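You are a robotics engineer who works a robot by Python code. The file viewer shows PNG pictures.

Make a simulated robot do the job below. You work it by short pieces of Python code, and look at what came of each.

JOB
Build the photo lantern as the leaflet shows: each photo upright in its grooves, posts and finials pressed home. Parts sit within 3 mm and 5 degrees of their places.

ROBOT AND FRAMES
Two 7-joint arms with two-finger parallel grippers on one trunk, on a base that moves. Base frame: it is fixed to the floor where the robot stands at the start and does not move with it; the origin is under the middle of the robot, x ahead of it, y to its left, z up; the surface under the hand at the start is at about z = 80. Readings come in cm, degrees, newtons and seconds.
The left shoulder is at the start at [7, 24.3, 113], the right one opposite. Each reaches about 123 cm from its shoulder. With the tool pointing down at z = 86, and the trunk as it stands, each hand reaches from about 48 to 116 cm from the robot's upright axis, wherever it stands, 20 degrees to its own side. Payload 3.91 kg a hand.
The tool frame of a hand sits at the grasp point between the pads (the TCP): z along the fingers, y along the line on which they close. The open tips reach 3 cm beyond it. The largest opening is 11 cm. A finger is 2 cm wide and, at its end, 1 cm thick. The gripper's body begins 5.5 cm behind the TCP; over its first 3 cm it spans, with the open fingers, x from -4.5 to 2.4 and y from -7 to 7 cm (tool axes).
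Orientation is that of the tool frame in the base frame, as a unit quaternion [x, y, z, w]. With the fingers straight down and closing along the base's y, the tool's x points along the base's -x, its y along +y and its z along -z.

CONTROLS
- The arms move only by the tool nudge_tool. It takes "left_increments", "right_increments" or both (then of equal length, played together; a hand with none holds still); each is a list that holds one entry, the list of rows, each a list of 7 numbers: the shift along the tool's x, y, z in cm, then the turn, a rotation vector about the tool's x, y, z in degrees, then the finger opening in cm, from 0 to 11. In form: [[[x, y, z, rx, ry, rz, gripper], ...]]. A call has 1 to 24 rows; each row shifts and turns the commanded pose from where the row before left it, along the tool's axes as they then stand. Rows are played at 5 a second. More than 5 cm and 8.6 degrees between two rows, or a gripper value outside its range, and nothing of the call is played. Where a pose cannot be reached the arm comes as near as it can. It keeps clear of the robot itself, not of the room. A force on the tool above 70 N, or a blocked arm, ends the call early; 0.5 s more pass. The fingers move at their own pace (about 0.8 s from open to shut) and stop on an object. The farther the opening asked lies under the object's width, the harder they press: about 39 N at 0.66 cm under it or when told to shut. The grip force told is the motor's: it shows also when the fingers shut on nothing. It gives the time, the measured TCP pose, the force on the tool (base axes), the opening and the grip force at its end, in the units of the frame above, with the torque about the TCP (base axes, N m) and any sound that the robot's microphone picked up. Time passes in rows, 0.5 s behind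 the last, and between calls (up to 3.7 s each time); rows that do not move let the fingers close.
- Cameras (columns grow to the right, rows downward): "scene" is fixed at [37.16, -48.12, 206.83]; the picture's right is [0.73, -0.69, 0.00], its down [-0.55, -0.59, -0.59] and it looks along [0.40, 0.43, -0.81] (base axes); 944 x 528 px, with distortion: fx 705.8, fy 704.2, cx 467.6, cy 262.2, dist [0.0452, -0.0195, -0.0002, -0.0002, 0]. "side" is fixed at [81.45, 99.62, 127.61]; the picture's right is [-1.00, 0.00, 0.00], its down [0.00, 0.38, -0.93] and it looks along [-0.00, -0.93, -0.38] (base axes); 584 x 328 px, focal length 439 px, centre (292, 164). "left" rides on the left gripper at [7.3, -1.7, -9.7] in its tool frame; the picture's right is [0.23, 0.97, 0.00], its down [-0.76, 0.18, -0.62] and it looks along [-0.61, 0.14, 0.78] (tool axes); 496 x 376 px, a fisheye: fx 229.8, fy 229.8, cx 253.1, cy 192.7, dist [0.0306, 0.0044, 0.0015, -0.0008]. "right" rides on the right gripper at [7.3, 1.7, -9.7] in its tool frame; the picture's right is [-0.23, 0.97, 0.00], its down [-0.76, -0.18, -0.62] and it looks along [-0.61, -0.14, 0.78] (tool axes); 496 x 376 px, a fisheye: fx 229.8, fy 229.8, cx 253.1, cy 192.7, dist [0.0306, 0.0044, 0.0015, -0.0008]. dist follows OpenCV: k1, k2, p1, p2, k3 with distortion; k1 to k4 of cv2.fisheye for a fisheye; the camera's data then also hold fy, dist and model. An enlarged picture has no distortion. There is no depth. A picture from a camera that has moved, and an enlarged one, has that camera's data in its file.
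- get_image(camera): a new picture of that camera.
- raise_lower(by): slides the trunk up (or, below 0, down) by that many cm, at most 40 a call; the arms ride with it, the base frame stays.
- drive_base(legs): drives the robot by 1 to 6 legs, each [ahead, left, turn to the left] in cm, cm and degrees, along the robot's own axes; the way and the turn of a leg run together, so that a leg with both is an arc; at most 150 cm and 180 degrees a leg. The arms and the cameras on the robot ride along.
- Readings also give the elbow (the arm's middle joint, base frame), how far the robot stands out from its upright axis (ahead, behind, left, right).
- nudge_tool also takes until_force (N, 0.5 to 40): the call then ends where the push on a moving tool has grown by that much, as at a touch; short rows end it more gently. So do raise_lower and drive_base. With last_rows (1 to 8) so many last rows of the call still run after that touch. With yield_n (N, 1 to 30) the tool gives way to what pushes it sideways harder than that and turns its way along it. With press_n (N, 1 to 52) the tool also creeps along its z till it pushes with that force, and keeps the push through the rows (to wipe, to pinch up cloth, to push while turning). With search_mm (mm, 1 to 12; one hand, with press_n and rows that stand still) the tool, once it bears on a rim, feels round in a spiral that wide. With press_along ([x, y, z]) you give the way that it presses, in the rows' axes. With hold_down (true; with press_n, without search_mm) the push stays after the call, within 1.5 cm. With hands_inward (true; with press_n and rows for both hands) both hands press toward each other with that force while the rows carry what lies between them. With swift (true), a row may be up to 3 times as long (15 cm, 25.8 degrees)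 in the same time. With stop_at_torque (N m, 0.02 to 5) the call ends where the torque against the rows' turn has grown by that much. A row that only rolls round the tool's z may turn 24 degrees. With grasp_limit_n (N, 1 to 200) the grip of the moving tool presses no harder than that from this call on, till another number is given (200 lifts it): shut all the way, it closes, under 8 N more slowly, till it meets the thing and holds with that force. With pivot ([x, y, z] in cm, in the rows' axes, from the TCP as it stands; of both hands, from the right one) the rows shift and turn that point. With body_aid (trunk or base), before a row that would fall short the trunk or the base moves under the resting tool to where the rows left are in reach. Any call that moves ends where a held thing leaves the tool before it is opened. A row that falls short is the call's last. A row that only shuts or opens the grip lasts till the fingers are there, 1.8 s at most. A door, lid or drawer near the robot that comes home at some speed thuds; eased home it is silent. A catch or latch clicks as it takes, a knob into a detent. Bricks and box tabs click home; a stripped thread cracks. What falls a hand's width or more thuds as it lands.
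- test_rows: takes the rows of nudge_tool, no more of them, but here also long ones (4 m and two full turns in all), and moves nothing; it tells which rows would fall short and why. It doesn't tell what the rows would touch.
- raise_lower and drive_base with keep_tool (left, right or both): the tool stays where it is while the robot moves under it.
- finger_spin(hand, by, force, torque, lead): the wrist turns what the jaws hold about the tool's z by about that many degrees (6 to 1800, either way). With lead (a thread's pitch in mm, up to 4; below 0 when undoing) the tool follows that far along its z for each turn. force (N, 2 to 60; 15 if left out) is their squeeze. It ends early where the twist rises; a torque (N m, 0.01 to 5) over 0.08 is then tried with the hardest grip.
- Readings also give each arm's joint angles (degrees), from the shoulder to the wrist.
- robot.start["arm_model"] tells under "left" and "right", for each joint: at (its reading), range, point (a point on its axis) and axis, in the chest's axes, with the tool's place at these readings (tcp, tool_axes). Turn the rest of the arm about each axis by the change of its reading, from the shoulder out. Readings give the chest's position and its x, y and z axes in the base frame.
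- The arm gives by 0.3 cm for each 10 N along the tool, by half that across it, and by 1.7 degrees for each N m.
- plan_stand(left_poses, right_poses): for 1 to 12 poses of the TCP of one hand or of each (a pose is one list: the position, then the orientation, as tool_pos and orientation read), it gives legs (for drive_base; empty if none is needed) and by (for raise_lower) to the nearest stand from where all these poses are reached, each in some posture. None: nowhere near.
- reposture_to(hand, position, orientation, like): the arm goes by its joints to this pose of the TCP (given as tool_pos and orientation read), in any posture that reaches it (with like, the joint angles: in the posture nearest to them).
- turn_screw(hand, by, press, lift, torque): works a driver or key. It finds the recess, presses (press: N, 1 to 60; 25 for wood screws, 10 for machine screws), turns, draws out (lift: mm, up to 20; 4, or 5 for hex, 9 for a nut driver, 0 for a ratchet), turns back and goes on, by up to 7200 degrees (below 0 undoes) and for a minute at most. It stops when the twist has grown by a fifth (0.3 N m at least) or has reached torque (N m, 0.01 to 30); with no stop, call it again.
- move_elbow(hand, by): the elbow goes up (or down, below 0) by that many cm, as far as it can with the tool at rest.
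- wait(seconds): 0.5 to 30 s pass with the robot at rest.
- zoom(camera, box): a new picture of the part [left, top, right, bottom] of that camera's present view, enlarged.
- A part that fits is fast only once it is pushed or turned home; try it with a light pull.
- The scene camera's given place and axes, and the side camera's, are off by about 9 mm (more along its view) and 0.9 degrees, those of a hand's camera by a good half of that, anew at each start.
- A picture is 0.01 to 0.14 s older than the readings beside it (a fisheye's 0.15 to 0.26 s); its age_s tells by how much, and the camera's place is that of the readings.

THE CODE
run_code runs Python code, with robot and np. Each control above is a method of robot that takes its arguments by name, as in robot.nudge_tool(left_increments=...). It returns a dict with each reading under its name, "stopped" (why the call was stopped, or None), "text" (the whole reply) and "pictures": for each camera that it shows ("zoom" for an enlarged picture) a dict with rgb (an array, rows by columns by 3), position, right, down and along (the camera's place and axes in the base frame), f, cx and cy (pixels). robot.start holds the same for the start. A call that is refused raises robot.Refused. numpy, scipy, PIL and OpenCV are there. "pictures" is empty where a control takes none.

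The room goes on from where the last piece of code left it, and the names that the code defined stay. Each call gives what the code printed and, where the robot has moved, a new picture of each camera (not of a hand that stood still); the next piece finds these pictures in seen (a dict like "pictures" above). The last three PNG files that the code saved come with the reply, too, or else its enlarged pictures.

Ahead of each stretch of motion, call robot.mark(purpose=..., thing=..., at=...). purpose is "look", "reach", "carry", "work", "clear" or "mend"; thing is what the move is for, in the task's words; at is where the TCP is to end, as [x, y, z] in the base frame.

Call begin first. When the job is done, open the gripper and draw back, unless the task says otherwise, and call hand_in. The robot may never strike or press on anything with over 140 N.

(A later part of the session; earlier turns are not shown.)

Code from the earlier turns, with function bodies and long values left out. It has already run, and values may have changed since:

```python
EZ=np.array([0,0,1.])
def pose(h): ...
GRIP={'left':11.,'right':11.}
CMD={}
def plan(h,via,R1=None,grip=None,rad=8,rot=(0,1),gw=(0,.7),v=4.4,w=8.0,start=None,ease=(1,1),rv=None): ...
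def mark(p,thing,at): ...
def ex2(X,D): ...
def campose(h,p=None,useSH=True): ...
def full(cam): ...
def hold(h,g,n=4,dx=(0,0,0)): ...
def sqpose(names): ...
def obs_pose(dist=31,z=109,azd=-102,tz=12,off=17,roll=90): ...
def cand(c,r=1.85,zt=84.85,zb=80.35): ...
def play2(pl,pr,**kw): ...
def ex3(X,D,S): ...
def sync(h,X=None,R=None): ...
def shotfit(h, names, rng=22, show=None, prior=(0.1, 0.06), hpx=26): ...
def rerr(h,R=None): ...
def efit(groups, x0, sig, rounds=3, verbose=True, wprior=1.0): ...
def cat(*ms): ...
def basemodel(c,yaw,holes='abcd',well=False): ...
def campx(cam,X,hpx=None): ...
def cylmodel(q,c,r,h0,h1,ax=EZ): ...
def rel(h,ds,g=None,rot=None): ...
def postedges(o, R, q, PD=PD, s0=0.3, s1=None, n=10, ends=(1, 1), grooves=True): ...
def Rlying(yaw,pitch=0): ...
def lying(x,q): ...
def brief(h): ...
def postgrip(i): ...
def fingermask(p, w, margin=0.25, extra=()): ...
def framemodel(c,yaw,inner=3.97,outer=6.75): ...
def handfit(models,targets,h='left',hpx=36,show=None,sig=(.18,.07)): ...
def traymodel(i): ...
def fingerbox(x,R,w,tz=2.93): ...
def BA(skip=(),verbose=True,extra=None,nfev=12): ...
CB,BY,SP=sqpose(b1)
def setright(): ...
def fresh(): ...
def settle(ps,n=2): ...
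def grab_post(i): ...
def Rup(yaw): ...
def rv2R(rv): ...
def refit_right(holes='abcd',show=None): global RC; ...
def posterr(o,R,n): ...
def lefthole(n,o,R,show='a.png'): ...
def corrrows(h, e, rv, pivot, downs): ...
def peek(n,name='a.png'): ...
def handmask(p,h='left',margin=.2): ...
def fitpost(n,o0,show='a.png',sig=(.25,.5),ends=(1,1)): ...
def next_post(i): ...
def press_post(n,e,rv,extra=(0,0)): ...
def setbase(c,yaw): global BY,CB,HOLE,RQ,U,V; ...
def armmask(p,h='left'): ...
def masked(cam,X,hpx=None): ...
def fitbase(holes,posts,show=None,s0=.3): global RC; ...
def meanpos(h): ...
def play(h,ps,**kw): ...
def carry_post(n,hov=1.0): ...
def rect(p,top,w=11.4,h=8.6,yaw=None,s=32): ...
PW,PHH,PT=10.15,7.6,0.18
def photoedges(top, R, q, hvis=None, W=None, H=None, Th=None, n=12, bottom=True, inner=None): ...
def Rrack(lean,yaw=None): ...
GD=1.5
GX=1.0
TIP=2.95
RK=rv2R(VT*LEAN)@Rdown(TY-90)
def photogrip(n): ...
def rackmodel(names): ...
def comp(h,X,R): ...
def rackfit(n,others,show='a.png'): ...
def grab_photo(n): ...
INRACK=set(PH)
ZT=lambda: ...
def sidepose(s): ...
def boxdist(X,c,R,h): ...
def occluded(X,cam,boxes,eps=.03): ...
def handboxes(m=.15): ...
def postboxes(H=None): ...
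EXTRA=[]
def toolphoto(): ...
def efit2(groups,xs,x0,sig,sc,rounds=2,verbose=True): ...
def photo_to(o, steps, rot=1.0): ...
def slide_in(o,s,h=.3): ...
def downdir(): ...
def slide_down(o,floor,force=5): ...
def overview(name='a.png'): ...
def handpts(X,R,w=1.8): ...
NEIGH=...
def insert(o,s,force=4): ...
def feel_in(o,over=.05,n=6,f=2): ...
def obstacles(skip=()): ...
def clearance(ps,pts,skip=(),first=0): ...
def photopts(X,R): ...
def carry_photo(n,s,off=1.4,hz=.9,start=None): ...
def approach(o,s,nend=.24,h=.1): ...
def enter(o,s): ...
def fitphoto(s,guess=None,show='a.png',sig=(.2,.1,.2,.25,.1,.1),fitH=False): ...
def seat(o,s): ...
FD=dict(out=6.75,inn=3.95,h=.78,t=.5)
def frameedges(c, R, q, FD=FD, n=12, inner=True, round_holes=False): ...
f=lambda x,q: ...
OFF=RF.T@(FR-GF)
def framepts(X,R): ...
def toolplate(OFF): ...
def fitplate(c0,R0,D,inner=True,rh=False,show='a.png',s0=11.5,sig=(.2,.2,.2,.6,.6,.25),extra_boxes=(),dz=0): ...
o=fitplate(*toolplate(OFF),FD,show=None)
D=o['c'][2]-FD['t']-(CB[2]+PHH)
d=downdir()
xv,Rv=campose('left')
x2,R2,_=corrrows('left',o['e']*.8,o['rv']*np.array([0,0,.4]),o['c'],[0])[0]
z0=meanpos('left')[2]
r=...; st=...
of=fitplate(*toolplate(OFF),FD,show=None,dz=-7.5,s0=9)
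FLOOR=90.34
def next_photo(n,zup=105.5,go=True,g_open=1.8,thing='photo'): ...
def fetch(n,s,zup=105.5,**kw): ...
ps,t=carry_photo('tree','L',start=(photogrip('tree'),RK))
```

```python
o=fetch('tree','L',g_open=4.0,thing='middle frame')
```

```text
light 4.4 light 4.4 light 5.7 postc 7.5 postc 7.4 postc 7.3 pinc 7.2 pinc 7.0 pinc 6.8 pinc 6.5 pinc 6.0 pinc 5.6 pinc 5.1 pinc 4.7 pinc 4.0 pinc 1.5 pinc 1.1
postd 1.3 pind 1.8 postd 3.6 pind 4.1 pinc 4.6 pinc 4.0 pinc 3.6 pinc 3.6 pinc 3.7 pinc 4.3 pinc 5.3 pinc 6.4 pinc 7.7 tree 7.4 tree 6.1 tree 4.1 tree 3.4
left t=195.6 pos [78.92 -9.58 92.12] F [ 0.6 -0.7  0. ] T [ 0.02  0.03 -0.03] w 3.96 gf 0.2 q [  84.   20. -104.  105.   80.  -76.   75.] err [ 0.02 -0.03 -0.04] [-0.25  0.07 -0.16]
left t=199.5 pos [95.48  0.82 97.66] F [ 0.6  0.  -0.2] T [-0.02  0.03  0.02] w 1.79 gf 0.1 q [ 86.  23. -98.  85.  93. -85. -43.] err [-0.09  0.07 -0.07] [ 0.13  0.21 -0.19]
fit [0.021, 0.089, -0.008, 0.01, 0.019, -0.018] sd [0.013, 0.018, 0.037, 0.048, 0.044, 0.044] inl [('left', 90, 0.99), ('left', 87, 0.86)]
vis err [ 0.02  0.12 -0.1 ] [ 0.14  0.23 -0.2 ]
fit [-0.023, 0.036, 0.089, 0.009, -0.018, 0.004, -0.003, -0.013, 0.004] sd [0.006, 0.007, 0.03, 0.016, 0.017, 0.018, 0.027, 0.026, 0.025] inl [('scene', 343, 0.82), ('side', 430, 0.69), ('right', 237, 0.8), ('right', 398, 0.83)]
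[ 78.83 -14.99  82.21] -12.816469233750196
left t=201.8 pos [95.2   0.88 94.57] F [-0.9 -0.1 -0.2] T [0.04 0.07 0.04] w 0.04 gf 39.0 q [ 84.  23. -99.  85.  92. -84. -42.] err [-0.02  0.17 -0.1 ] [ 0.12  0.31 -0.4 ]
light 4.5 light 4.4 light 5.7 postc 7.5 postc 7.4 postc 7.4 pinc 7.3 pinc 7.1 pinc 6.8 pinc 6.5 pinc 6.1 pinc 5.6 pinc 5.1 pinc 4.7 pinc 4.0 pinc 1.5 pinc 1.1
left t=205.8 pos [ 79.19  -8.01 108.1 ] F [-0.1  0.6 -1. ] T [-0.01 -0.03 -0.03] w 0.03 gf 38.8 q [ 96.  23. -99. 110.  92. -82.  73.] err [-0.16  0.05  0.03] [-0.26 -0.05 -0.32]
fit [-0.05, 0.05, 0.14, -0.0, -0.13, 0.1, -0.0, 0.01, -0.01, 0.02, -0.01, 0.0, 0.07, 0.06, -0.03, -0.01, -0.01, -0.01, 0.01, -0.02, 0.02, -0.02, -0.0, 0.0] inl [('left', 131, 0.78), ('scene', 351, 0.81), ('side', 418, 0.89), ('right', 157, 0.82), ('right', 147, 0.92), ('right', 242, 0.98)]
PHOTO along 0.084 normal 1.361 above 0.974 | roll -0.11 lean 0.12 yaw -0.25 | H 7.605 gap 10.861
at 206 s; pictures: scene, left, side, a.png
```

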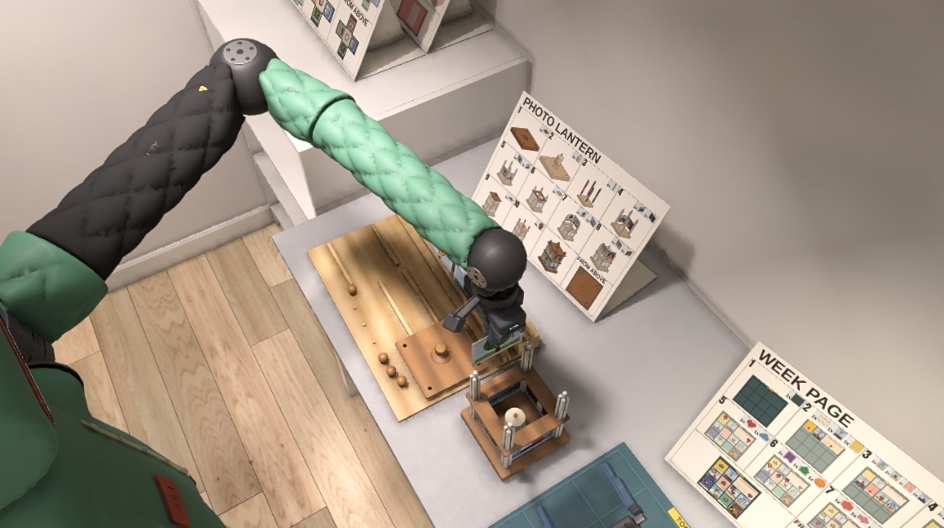

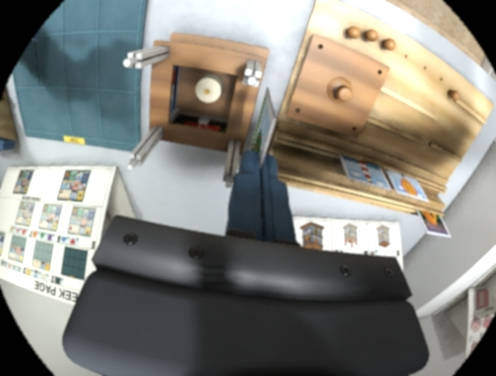

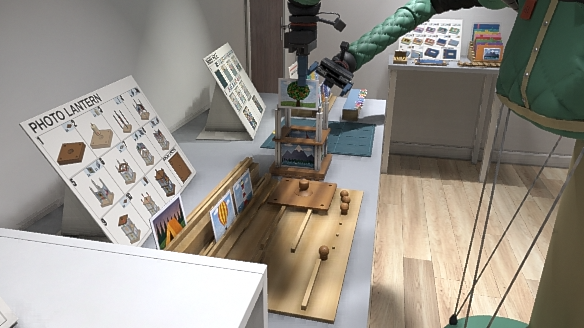

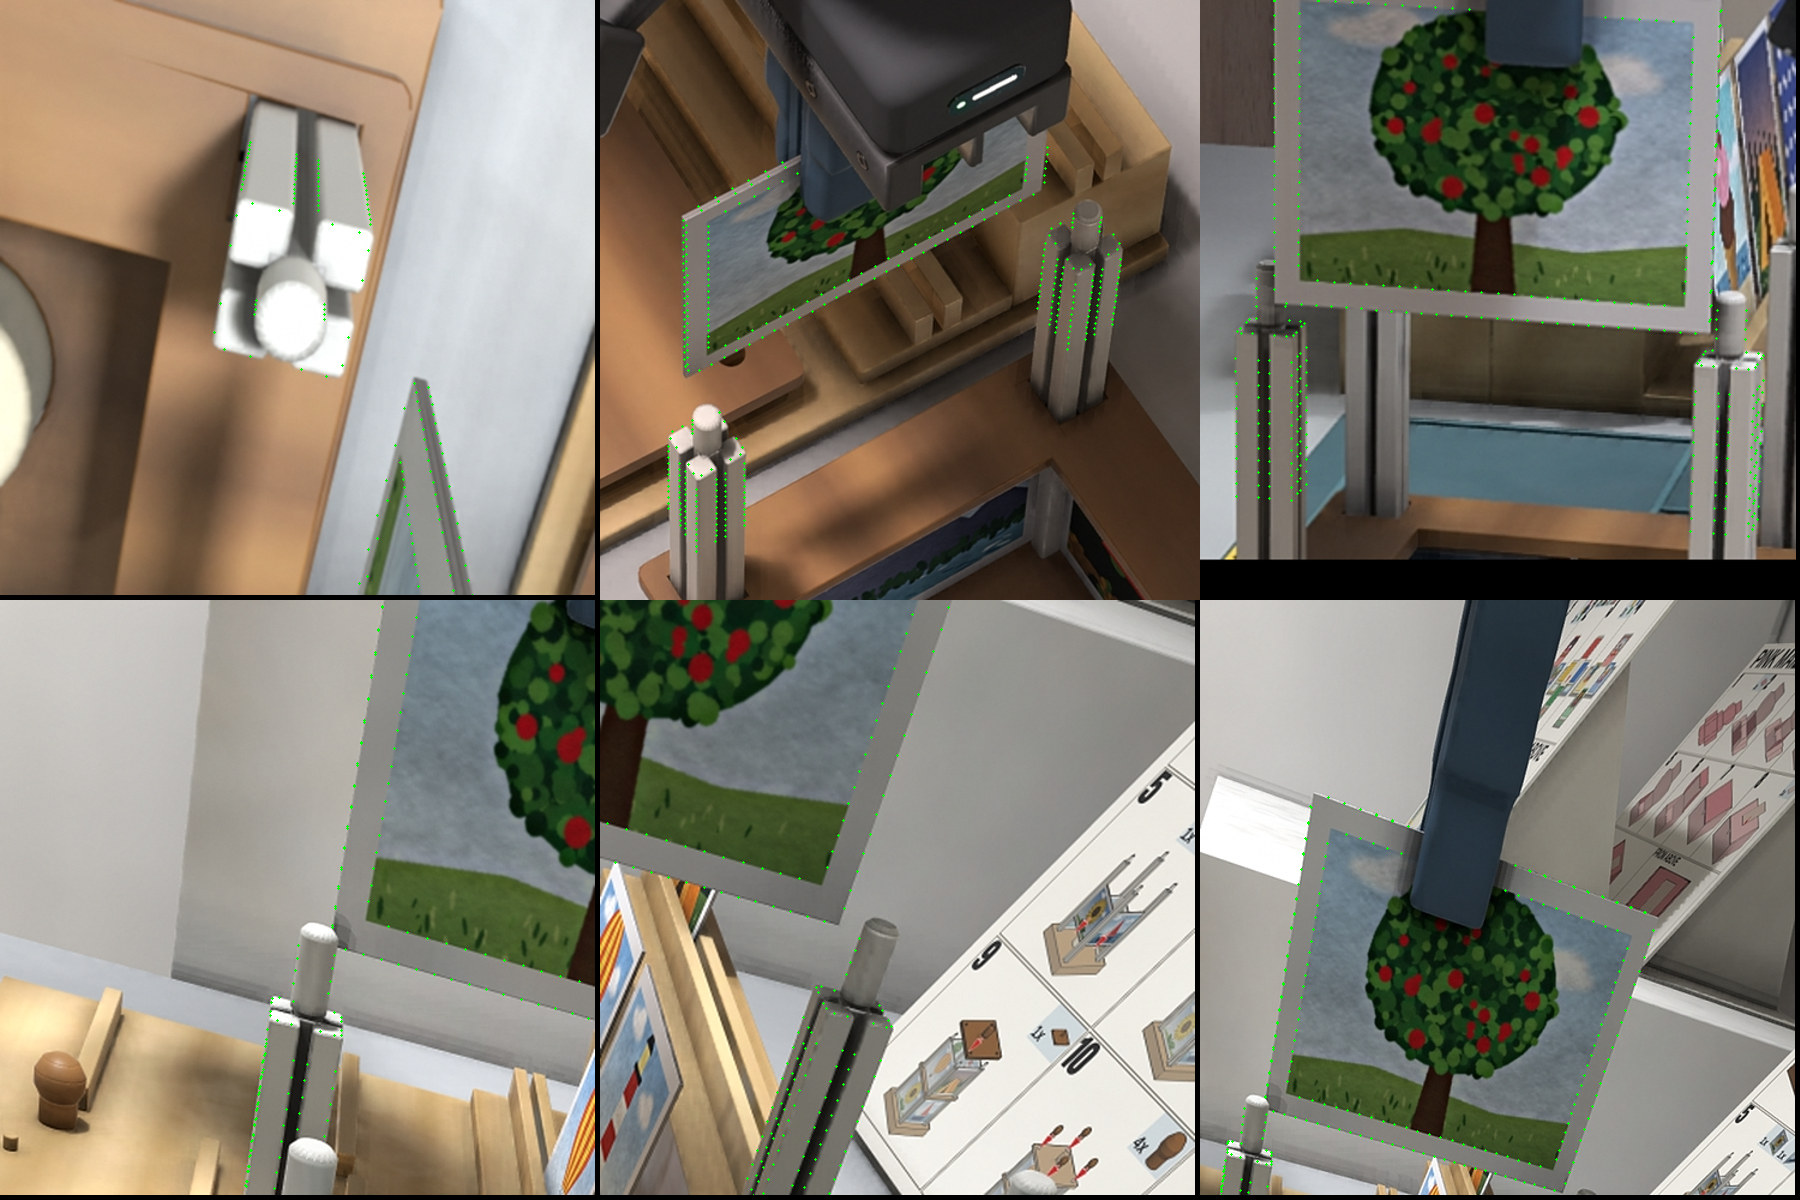

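```python
o=seat(o,'L')
```

```text
left t=207.1 pos [ 79.33  -9.12 107.13] F [-0.1  0.2  0.3] T [0.02 0.01 0.  ] w 0.03 gf 38.9 q [ 95.  21. -99. 108.  92. -82.  74.] err [0.16 0.06 0.  ] [-0.24 -0.08 -0.07]
fit [0.11, 0.01, 0.06, 0.04, -0.1, 0.14, -0.01, 0.0, -0.03, -0.01, -0.01, 0.0, -0.13, 0.05, -0.04, 0.02, 0.01, 0.01, 0.0, -0.01, 0.0, -0.02, 0.0, -0.01] inl [('left', 161, 0.75), ('scene', 340, 0.96), ('side', 415, 0.87), ('right', 169, 0.79), ('right', 148, 0.88), ('right', 217, 0.91)]
PHOTO along -0.174 normal 0.317 above 0.066 | roll 0.02 lean 0.00 yaw 0.37 | H 7.603 gap 10.870
left t=209.6 pos [ 79.    -9.56 106.91] F [-1.   0.7 -0.3] T [ 0.07 -0.05 -0.02] w 0.03 gf 38.8 q [ 95.  21. -99. 108.  92. -81.  75.] err [ 0.01 -0.06 -0.19] [-0.32 -0.07 -0.14]
sank 0.19011317371655423
fit [-0.0, 0.11, 0.01, 0.09, -0.08, 0.13, -0.04, -0.02, -0.07, -0.03, -0.0, 0.01, -0.02, 0.11, -0.02, -0.0, 0.02, 0.01, -0.02, -0.01, 0.0, -0.04, 0.01, -0.01] inl [('left', 165, 0.82), ('scene', 329, 0.94), ('side', 414, 0.87), ('right', 172, 0.81), ('right', 147, 0.97), ('right', 204, 0.97)]
PHOTO along -0.021 normal -0.060 above -0.144 | roll 0.06 lean 0.07 yaw 0.28 | H 7.607 gap 10.883
at 210 s; pictures: scene, left, side, a.png
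```

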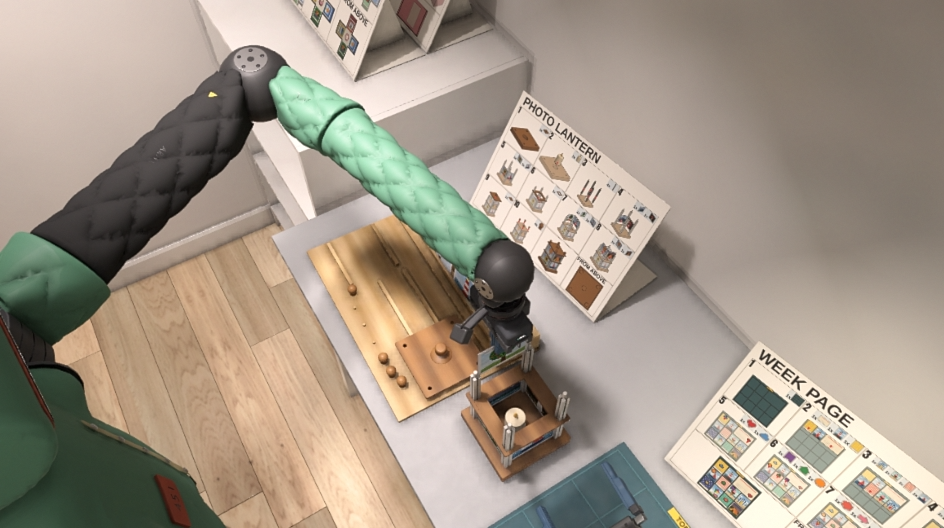

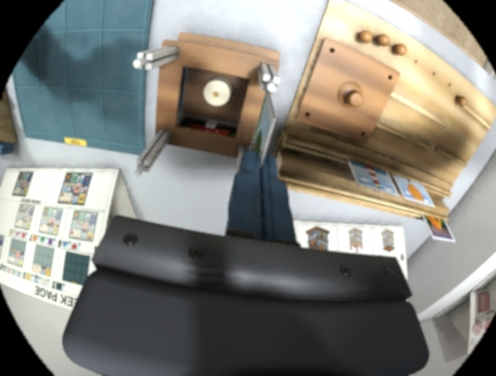

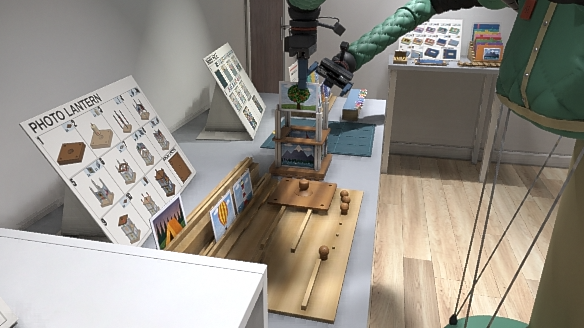

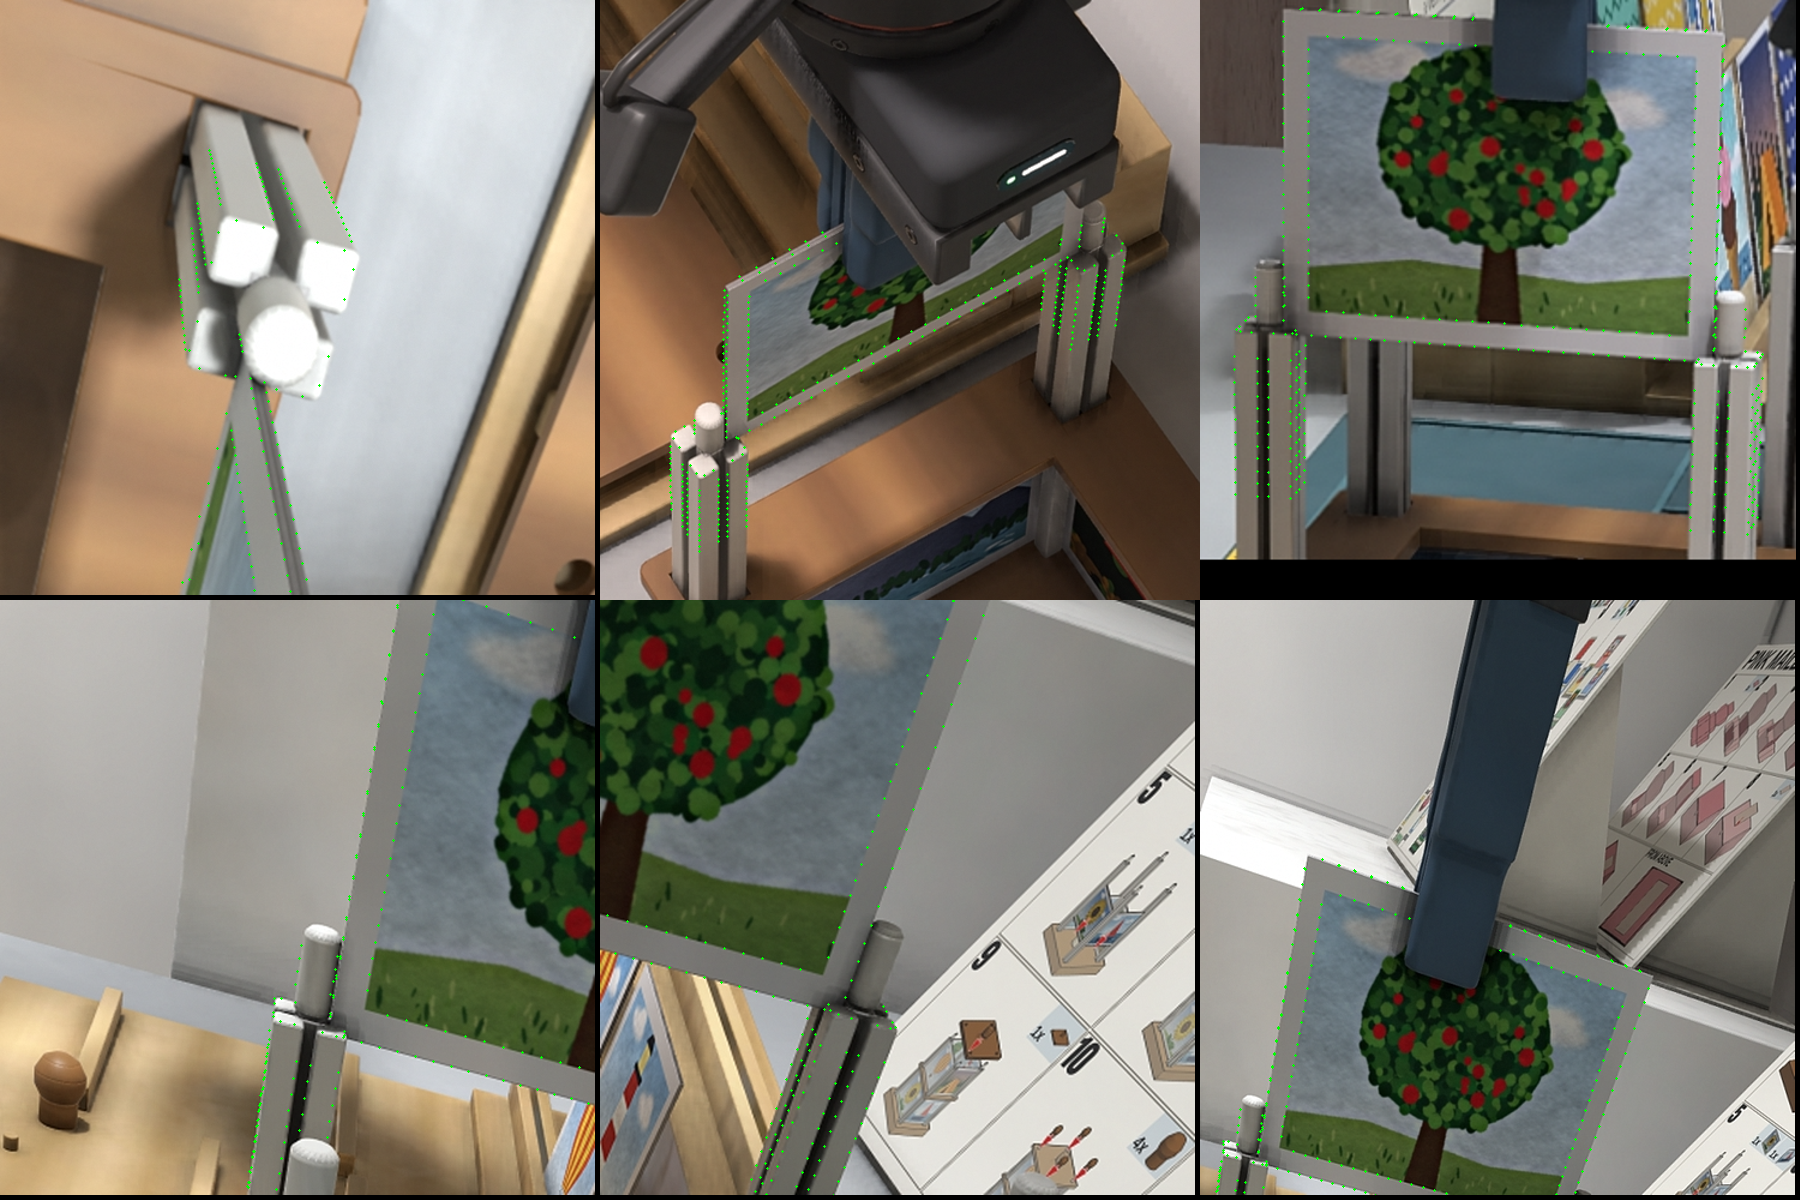

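```python
slide_down(o,FLOOR);overview('b.png')
```

```text
left t=214.3 pos [78.97 -9.39 99.32] F [-0.8 -0.1  0.7] T [ 0.01 -0.04  0.  ] w 0.03 gf 38.9 q [  90.   20. -102.  107.   86.  -78.   75.] err [-0.02  0.07  0.34] [-0.37  0.06 -0.14]
  >> ["stopped in row 9 (left hand): the force on the tool changed by as much as was asked; the commanded pose now lies on the row's line, as far along as the tool got"]
went 7.548519556011087 of 7.535945436961811
at 214 s; pictures: scene, left, side, b.png
```

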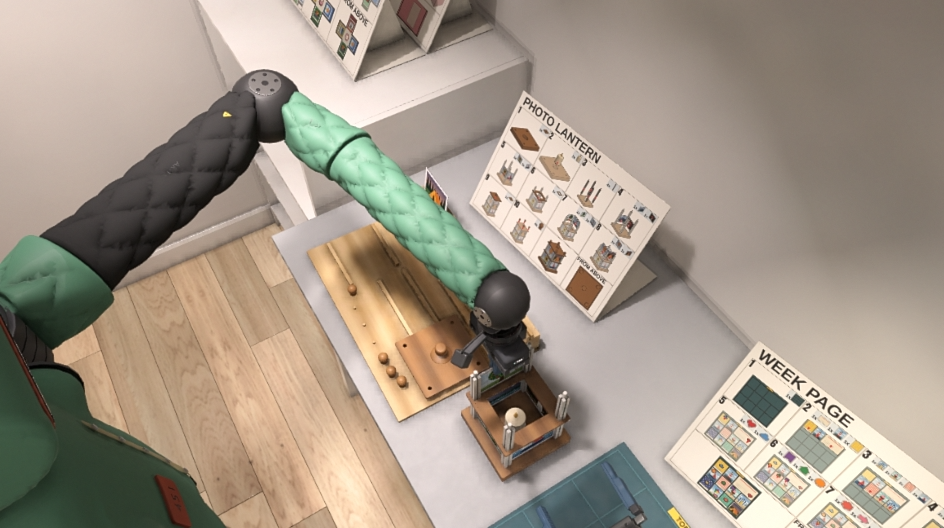

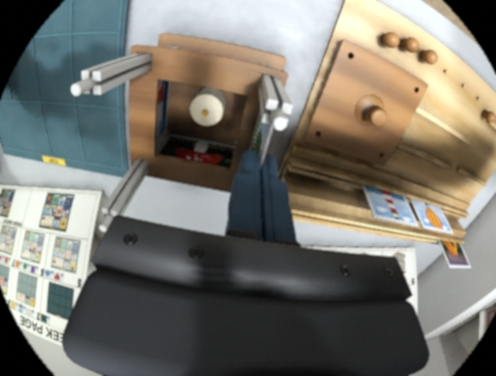

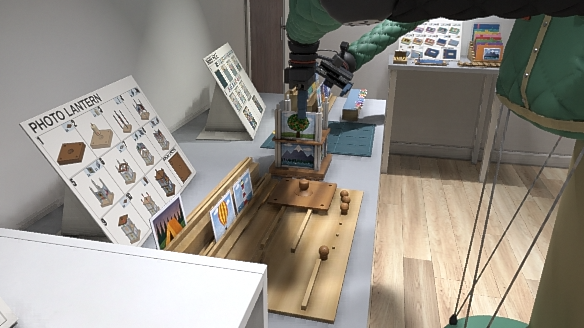

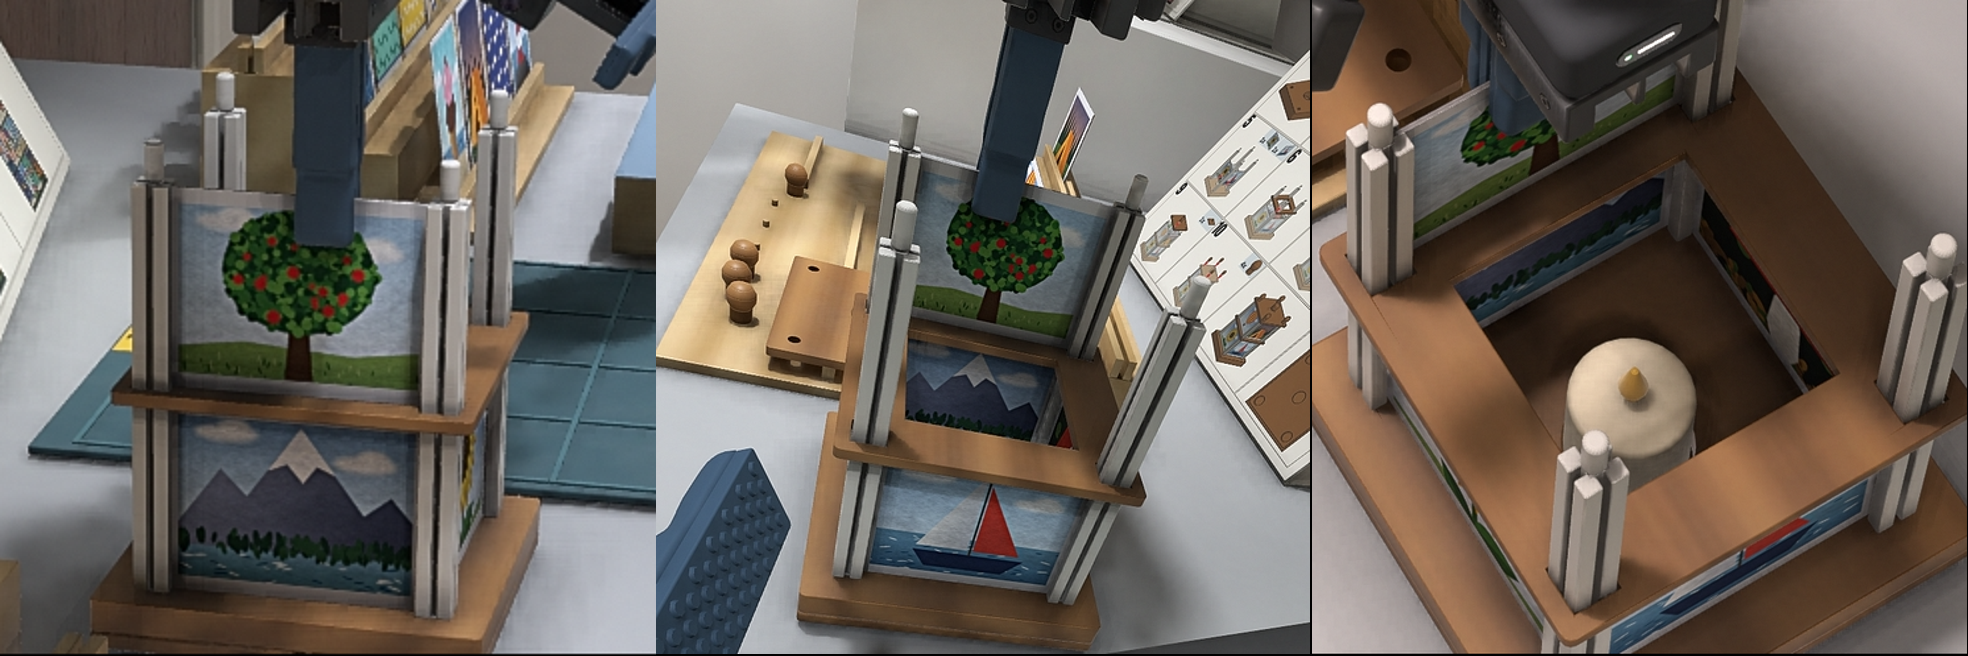

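```python
UPPER=['L']
def sidebox(s):
    m,nr,Rt=sidepose(s);c=m.copy();c[2]=FLOOR+PHH/2;return (c,np.c_[Rt[:,0],np.cross(EZ,Rt[:,0]),EZ],np.array([PW/2,.1,PHH/2]))
_obs0=obstacles
def obstacles(skip=()):
    O=_obs0(skip)
    for s in UPPER: O['up'+s]=sidebox(s)
    return O
def setextra():
    EXTRA[:]=[sidebox(s) for s in UPPER]
setextra()
def next_photo(n,zup=105.5,go=True,g_open=1.8,thing='photo'):
    x,R=CMD['left'];g=photogrip(n);pre=g-3.2*RK[:,2];up=x.copy();up[2]=max(zup,x[2]+5.5)
    over=pre-RK[:,2]*max(3,(up[2]-1-pre[2]))
    L1=up[2]-x[2];Lt=L1+np.linalg.norm(over-up)+np.linalg.norm(pre-over)
    g0=GRIP['left'];GRIP['left']=g_open
    ps=plan('left',[up,over,pre],RK,1.8,rad=[min(4.5,L1*.5),7],rot=((L1-1.5)/Lt,.9),gw=(L1/Lt*.7,.8),w=7.5);GRIP['left']=g0
    clearance([(x,R,0)]+ps,lambda X,R:handpts(X,R,g_open))
    if not go:
        for p in ps: print(np.round(p[0],1),round(p[2],1))
        return
    mark('clear',thing,up)
    play('left',rel('left',[[0,0,0]],g_open))
    mark('reach','photo',g)
    play('left',settle(ps))
    rackfit(n,[o for o in NEIGH[n] if o in INRACK])
next_photo('light',go=False)
ps,t=carry_photo('light','B',start=(photogrip('light'),RK))
```

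```text
upL 1.9 upL 2.0 upL 4.2 upL 4.9 pinc 5.9 pinc 7.3 pinc 8.9 pinc 10.7 light 12.5 light 12.4 light 12.2 light 11.5 light 9.7 light 6.3 light 3.4 light 2.5
[ 79.   -9.5 101.3] 1.8
[ 79.8  -8.4 105.1] 1.8
[ 81.7  -5.9 105.3] 1.8
[ 83.2  -3.7 105.2] 1.8
[ 84.6  -1.9 105.1] 1.8
[ 85.9  -0.1 105. ] 1.8
[ 87.1   1.6 104.9] 1.8
[ 88.3   3.3 104.9] 1.8
[ 89.5   4.9 104.8] 1.8
[ 90.8   6.6 104.7] 1.8
[ 92.    8.4 104.5] 1.8
[ 93.3  10.3 103.6] 1.8
[ 94.2  12.  101.6] 1.8
[94.2 12.8 98. ] 1.8
[93.7 12.9 94.9] 1.8
[93.6 13.  93.7] 1.8
ball 1.2 ball 1.3 ball 1.4 ball 4.2 ball 8.3 ball 12.4 pinc 8.4 pinc 4.8 pinc 3.4 pinc 3.4 pinc 3.6 pinc 1.5 pinb 1.1
at 214 s; pictures: none, as the robot has not moved
```

```python
o=fetch('light','B')
```

```text
ball 1.2 ball 1.3 ball 1.4 ball 4.2 ball 8.3 ball 12.4 pinc 8.4 pinc 4.8 pinc 3.4 pinc 3.4 pinc 3.6 pinc 1.5 pinb 1.1
upL 1.9 upL 2.0 upL 4.2 upL 4.9 pinc 5.9 pinc 7.3 pinc 8.9 pinc 10.7 light 12.5 light 12.4 light 12.2 light 11.5 light 9.7 light 6.3 light 3.4 light 2.5
left t=214.9 pos [78.98 -9.39 99.33] F [-0.4  0.2  0.6] T [ 0.   -0.01  0.  ] w 1.79 gf 0.1 q [  90.   20. -102.  107.   86.  -78.   75.] err [0.01 0.   0.01] [-0.32  0.11 -0.14]
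left t=218.5 pos [93.36 13.06 93.77] F [-0.4  0.6  0.1] T [-0.02 -0.04 -0.03] w 1.79 gf 0.0 q [  85.   35. -101.   92.   91.  -82.  -47.] err [-0.13  0.04  0.05] [ 0.13 -0.02 -0.16]
fit [0.468, -0.455, 0.051, -0.011, -0.005, -0.006] sd [0.021, 0.037, 0.155, 0.05, 0.049, 0.042] inl [('left', 120, 0.29), ('left', 40, 0.4)]
vis err [ 0.42 -0.45  0.09] [ 0.12 -0.02 -0.16]
fit [0.048, -0.036, -0.361, -0.014, 0.014, -0.005, 0.001, -0.006, 0.02] sd [0.006, 0.007, 0.03, 0.016, 0.017, 0.018, 0.027, 0.026, 0.025] inl [('scene', 343, 0.82), ('side', 430, 0.64), ('right', 238, 0.81), ('right', 401, 0.81)]
[ 78.88 -15.02  82.21] -13.177038782125926
left t=220.7 pos [92.78 13.51 90.57] F [ 3.8 -0.4 -0.7] T [-0.07 -0.32 -0.02] w 0.04 gf 38.1 q [  84.   35. -102.   92.   89.  -80.  -46.] err [ 0.16 -0.05  0.13] [ 0.39 -0.55 -0.31]
ball 1.3 ball 1.3 ball 1.4 ball 4.2 ball 8.4 ball 12.4 pinc 8.5 pinc 4.8 pinc 3.3 pinc 3.4 pinc 3.6 pinc 1.5 pinb 1.1
left t=224.1 pos [ 85.32 -15.06 107.94] F [ 0.1 -0.8 -0.1] T [-0.03 -0.02  0.02] w 0.04 gf 38.2 q [ 93.  14. -96.  96.  92. -84. -22.] err [-0.45  0.43 -0.1 ] [ 0.19  0.04 -0.27]
fit [-0.19, 0.1, 0.13, -0.39, -0.13, 0.15, 0.01, 0.0, 0.02, -0.0, -0.01, -0.0, 0.14, 0.02, -0.09, 0.0, 0.01, -0.0, -0.03, -0.01, 0.01, 0.0, -0.01, 0.01] inl [('left', 146, 0.65), ('scene', 325, 0.88), ('side', 323, 0.82), ('right', 185, 0.91), ('right', 231, 0.9), ('right', 127, 0.95)]
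PHOTO along -0.020 normal 0.969 above 0.884 | roll -0.21 lean -0.05 yaw -0.11 | H 7.597 gap 10.843
at 224 s; pictures: scene, left, side, a.png
```

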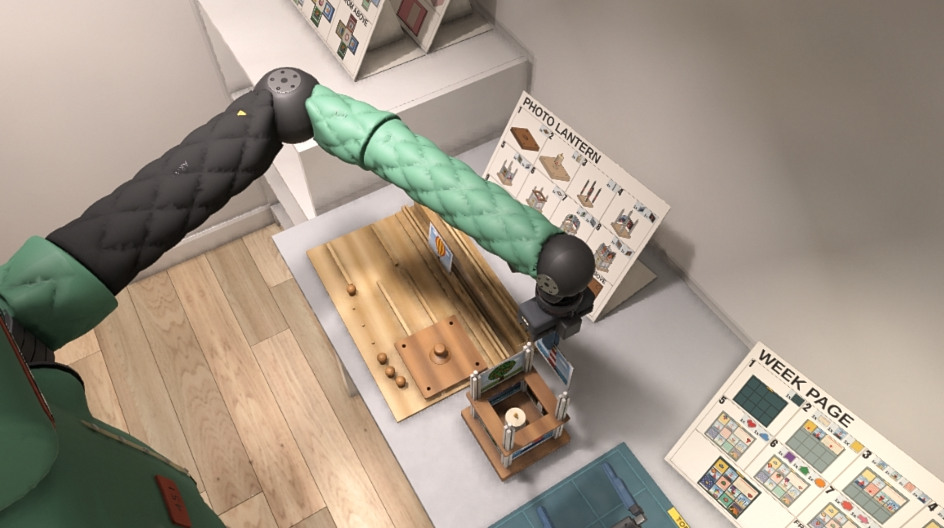

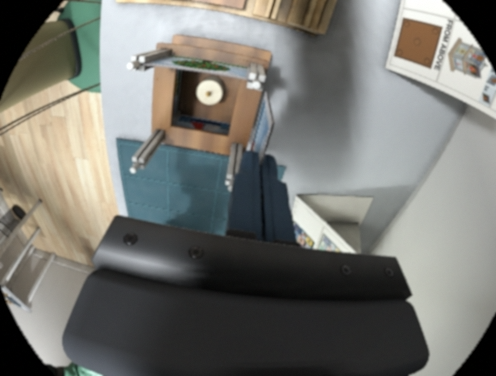

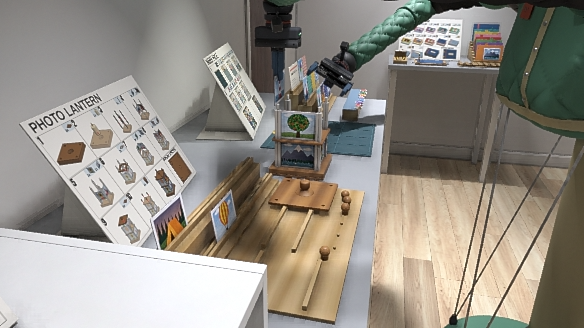

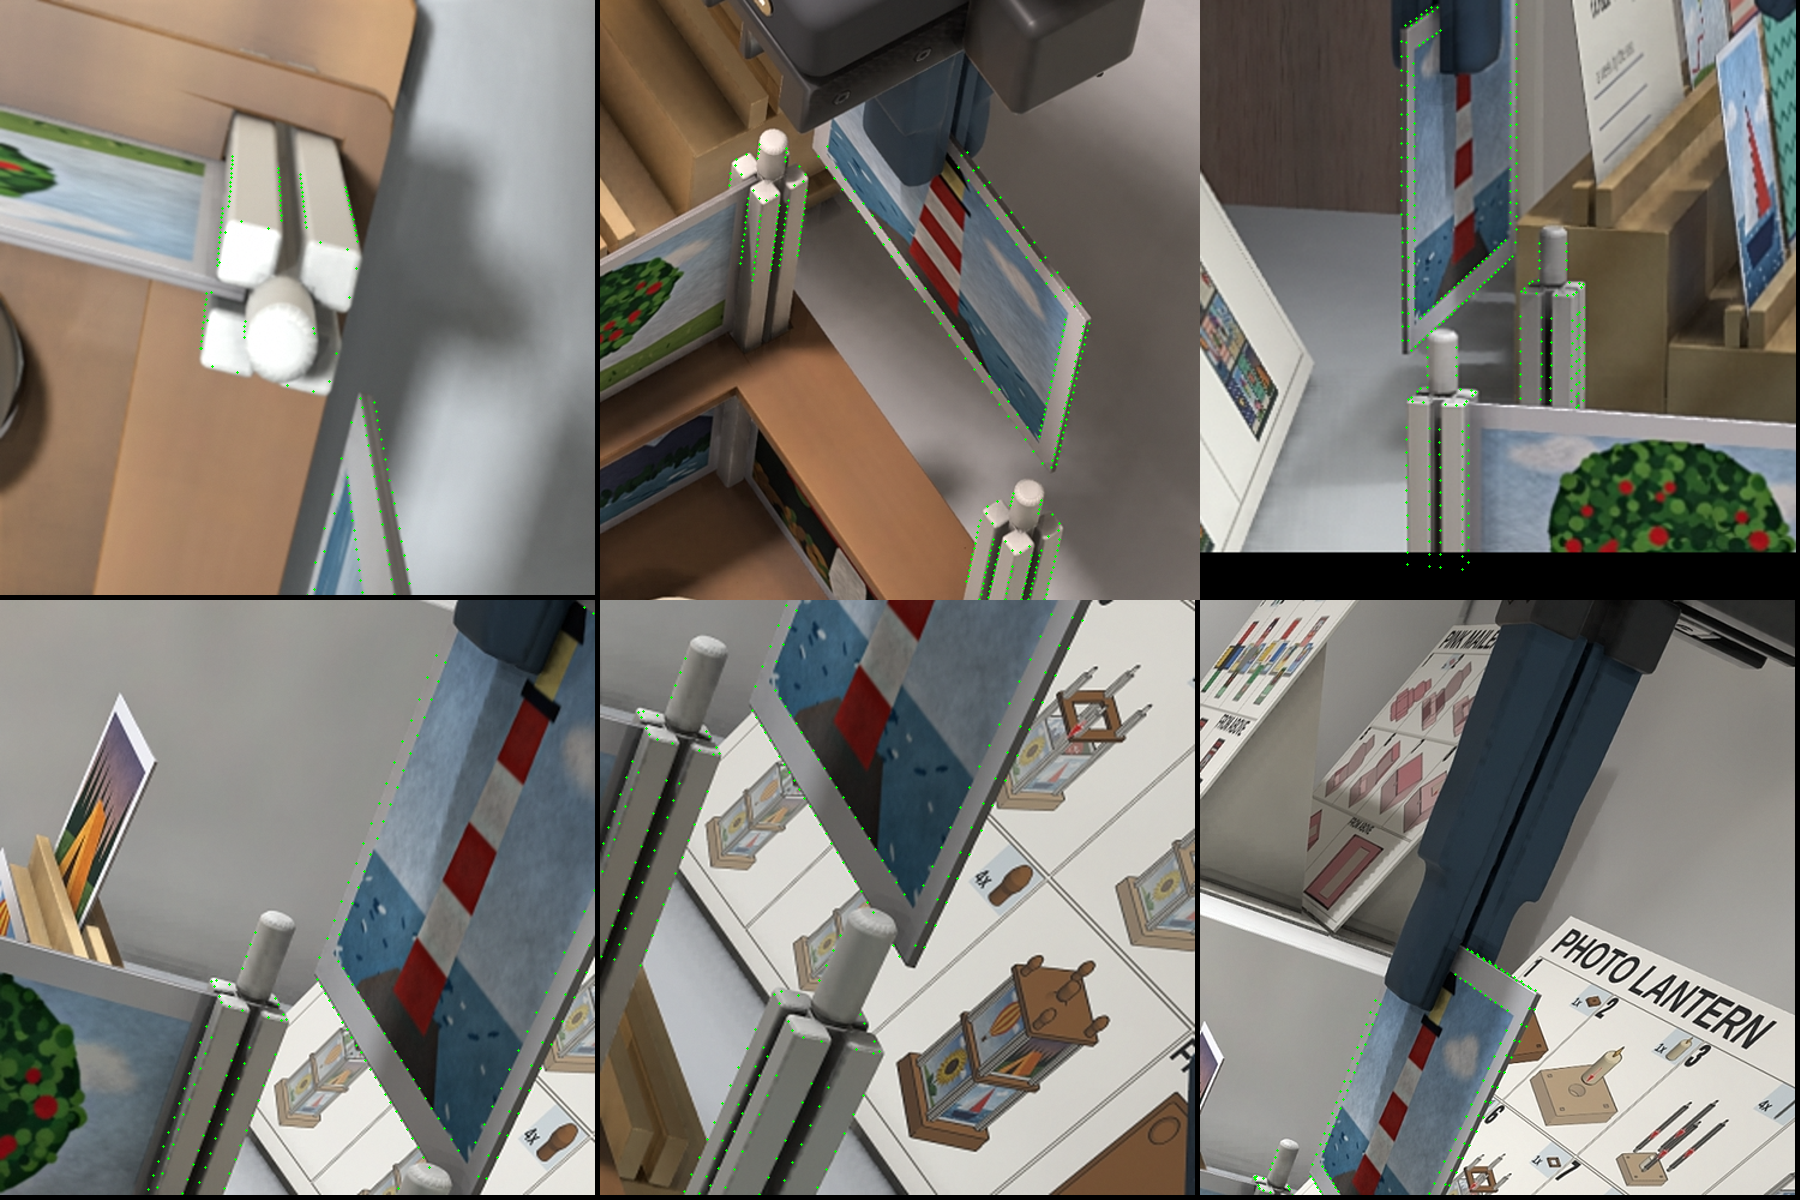

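```python
def seat(o,s):
    o=approach(o,s)
    o=enter(o,s)
    if o['z']<-.12:
        slide_down(o,FLOOR);overview('b.png')
    return o
o=seat(o,'B')
```

```text
left t=225.4 pos [ 84.7  -14.83 107.17] F [ 0.7 -0.4  0.2] T [0. 0. 0.] w 0.04 gf 38.5 q [ 94.  15. -97.  97.  92. -83. -21.] err [-0.31  0.58 -0.1 ] [-0.11  0.13 -0.35]
fit [-0.37, 0.02, 0.13, -0.24, -0.14, 0.15, 0.0, -0.0, 0.01, -0.01, -0.0, 0.0, 0.03, -0.13, -0.07, 0.01, 0.0, 0.01, -0.01, -0.0, 0.0, 0.01, 0.03, -0.02] inl [('left', 157, 0.62), ('scene', 309, 0.93), ('side', 301, 0.85), ('right', 211, 0.89), ('right', 227, 0.88), ('right', 137, 0.92)]
PHOTO along 0.051 normal 0.314 above 0.069 | roll -0.17 lean -0.00 yaw -0.06 | H 7.601 gap 10.846
left t=227.9 pos [ 84.31 -14.8  106.71] F [-0.4  0.2  0.8] T [-0.02  0.01  0.03] w 0.04 gf 38.5 q [ 94.  15. -97.  98.  92. -83. -20.] err [-0.38  0.52 -0.4 ] [-0.1   0.21 -0.42]
sank 0.2960087484647147
fit [-0.23, 0.06, -0.02, -0.24, -0.18, 0.17, 0.0, -0.01, 0.02, 0.0, 0.01, -0.0, 0.1, 0.04, -0.05, 0.01, 0.01, 0.0, -0.02, -0.0, 0.01, 0.0, -0.0, -0.01] inl [('left', 150, 0.67), ('scene', 295, 0.89), ('side', 299, 0.88), ('right', 220, 0.88), ('right', 228, 0.89), ('right', 129, 0.88)]
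PHOTO along 0.018 normal -0.063 above -0.212 | roll -0.20 lean 0.04 yaw -0.17 | H 7.596 gap 10.837
left t=232.7 pos [ 84.39 -14.92  99.25] F [-1.4  0.8  2.7] T [0.1  0.07 0.02] w 0.04 gf 38.3 q [  88.   14. -100.   96.   87.  -80.  -21.] err [ 0.07 -0.04  0.3 ] [ 0.06  0.2  -0.31]
  >> ["stopped in row 9 (left hand): the force on the tool changed by as much as was asked; the commanded pose now lies on the row's line, as far along as the tool got"]
went 7.526655962998689 of 7.478853173377459
at 233 s; pictures: scene, left, side, a.png, b.png
```

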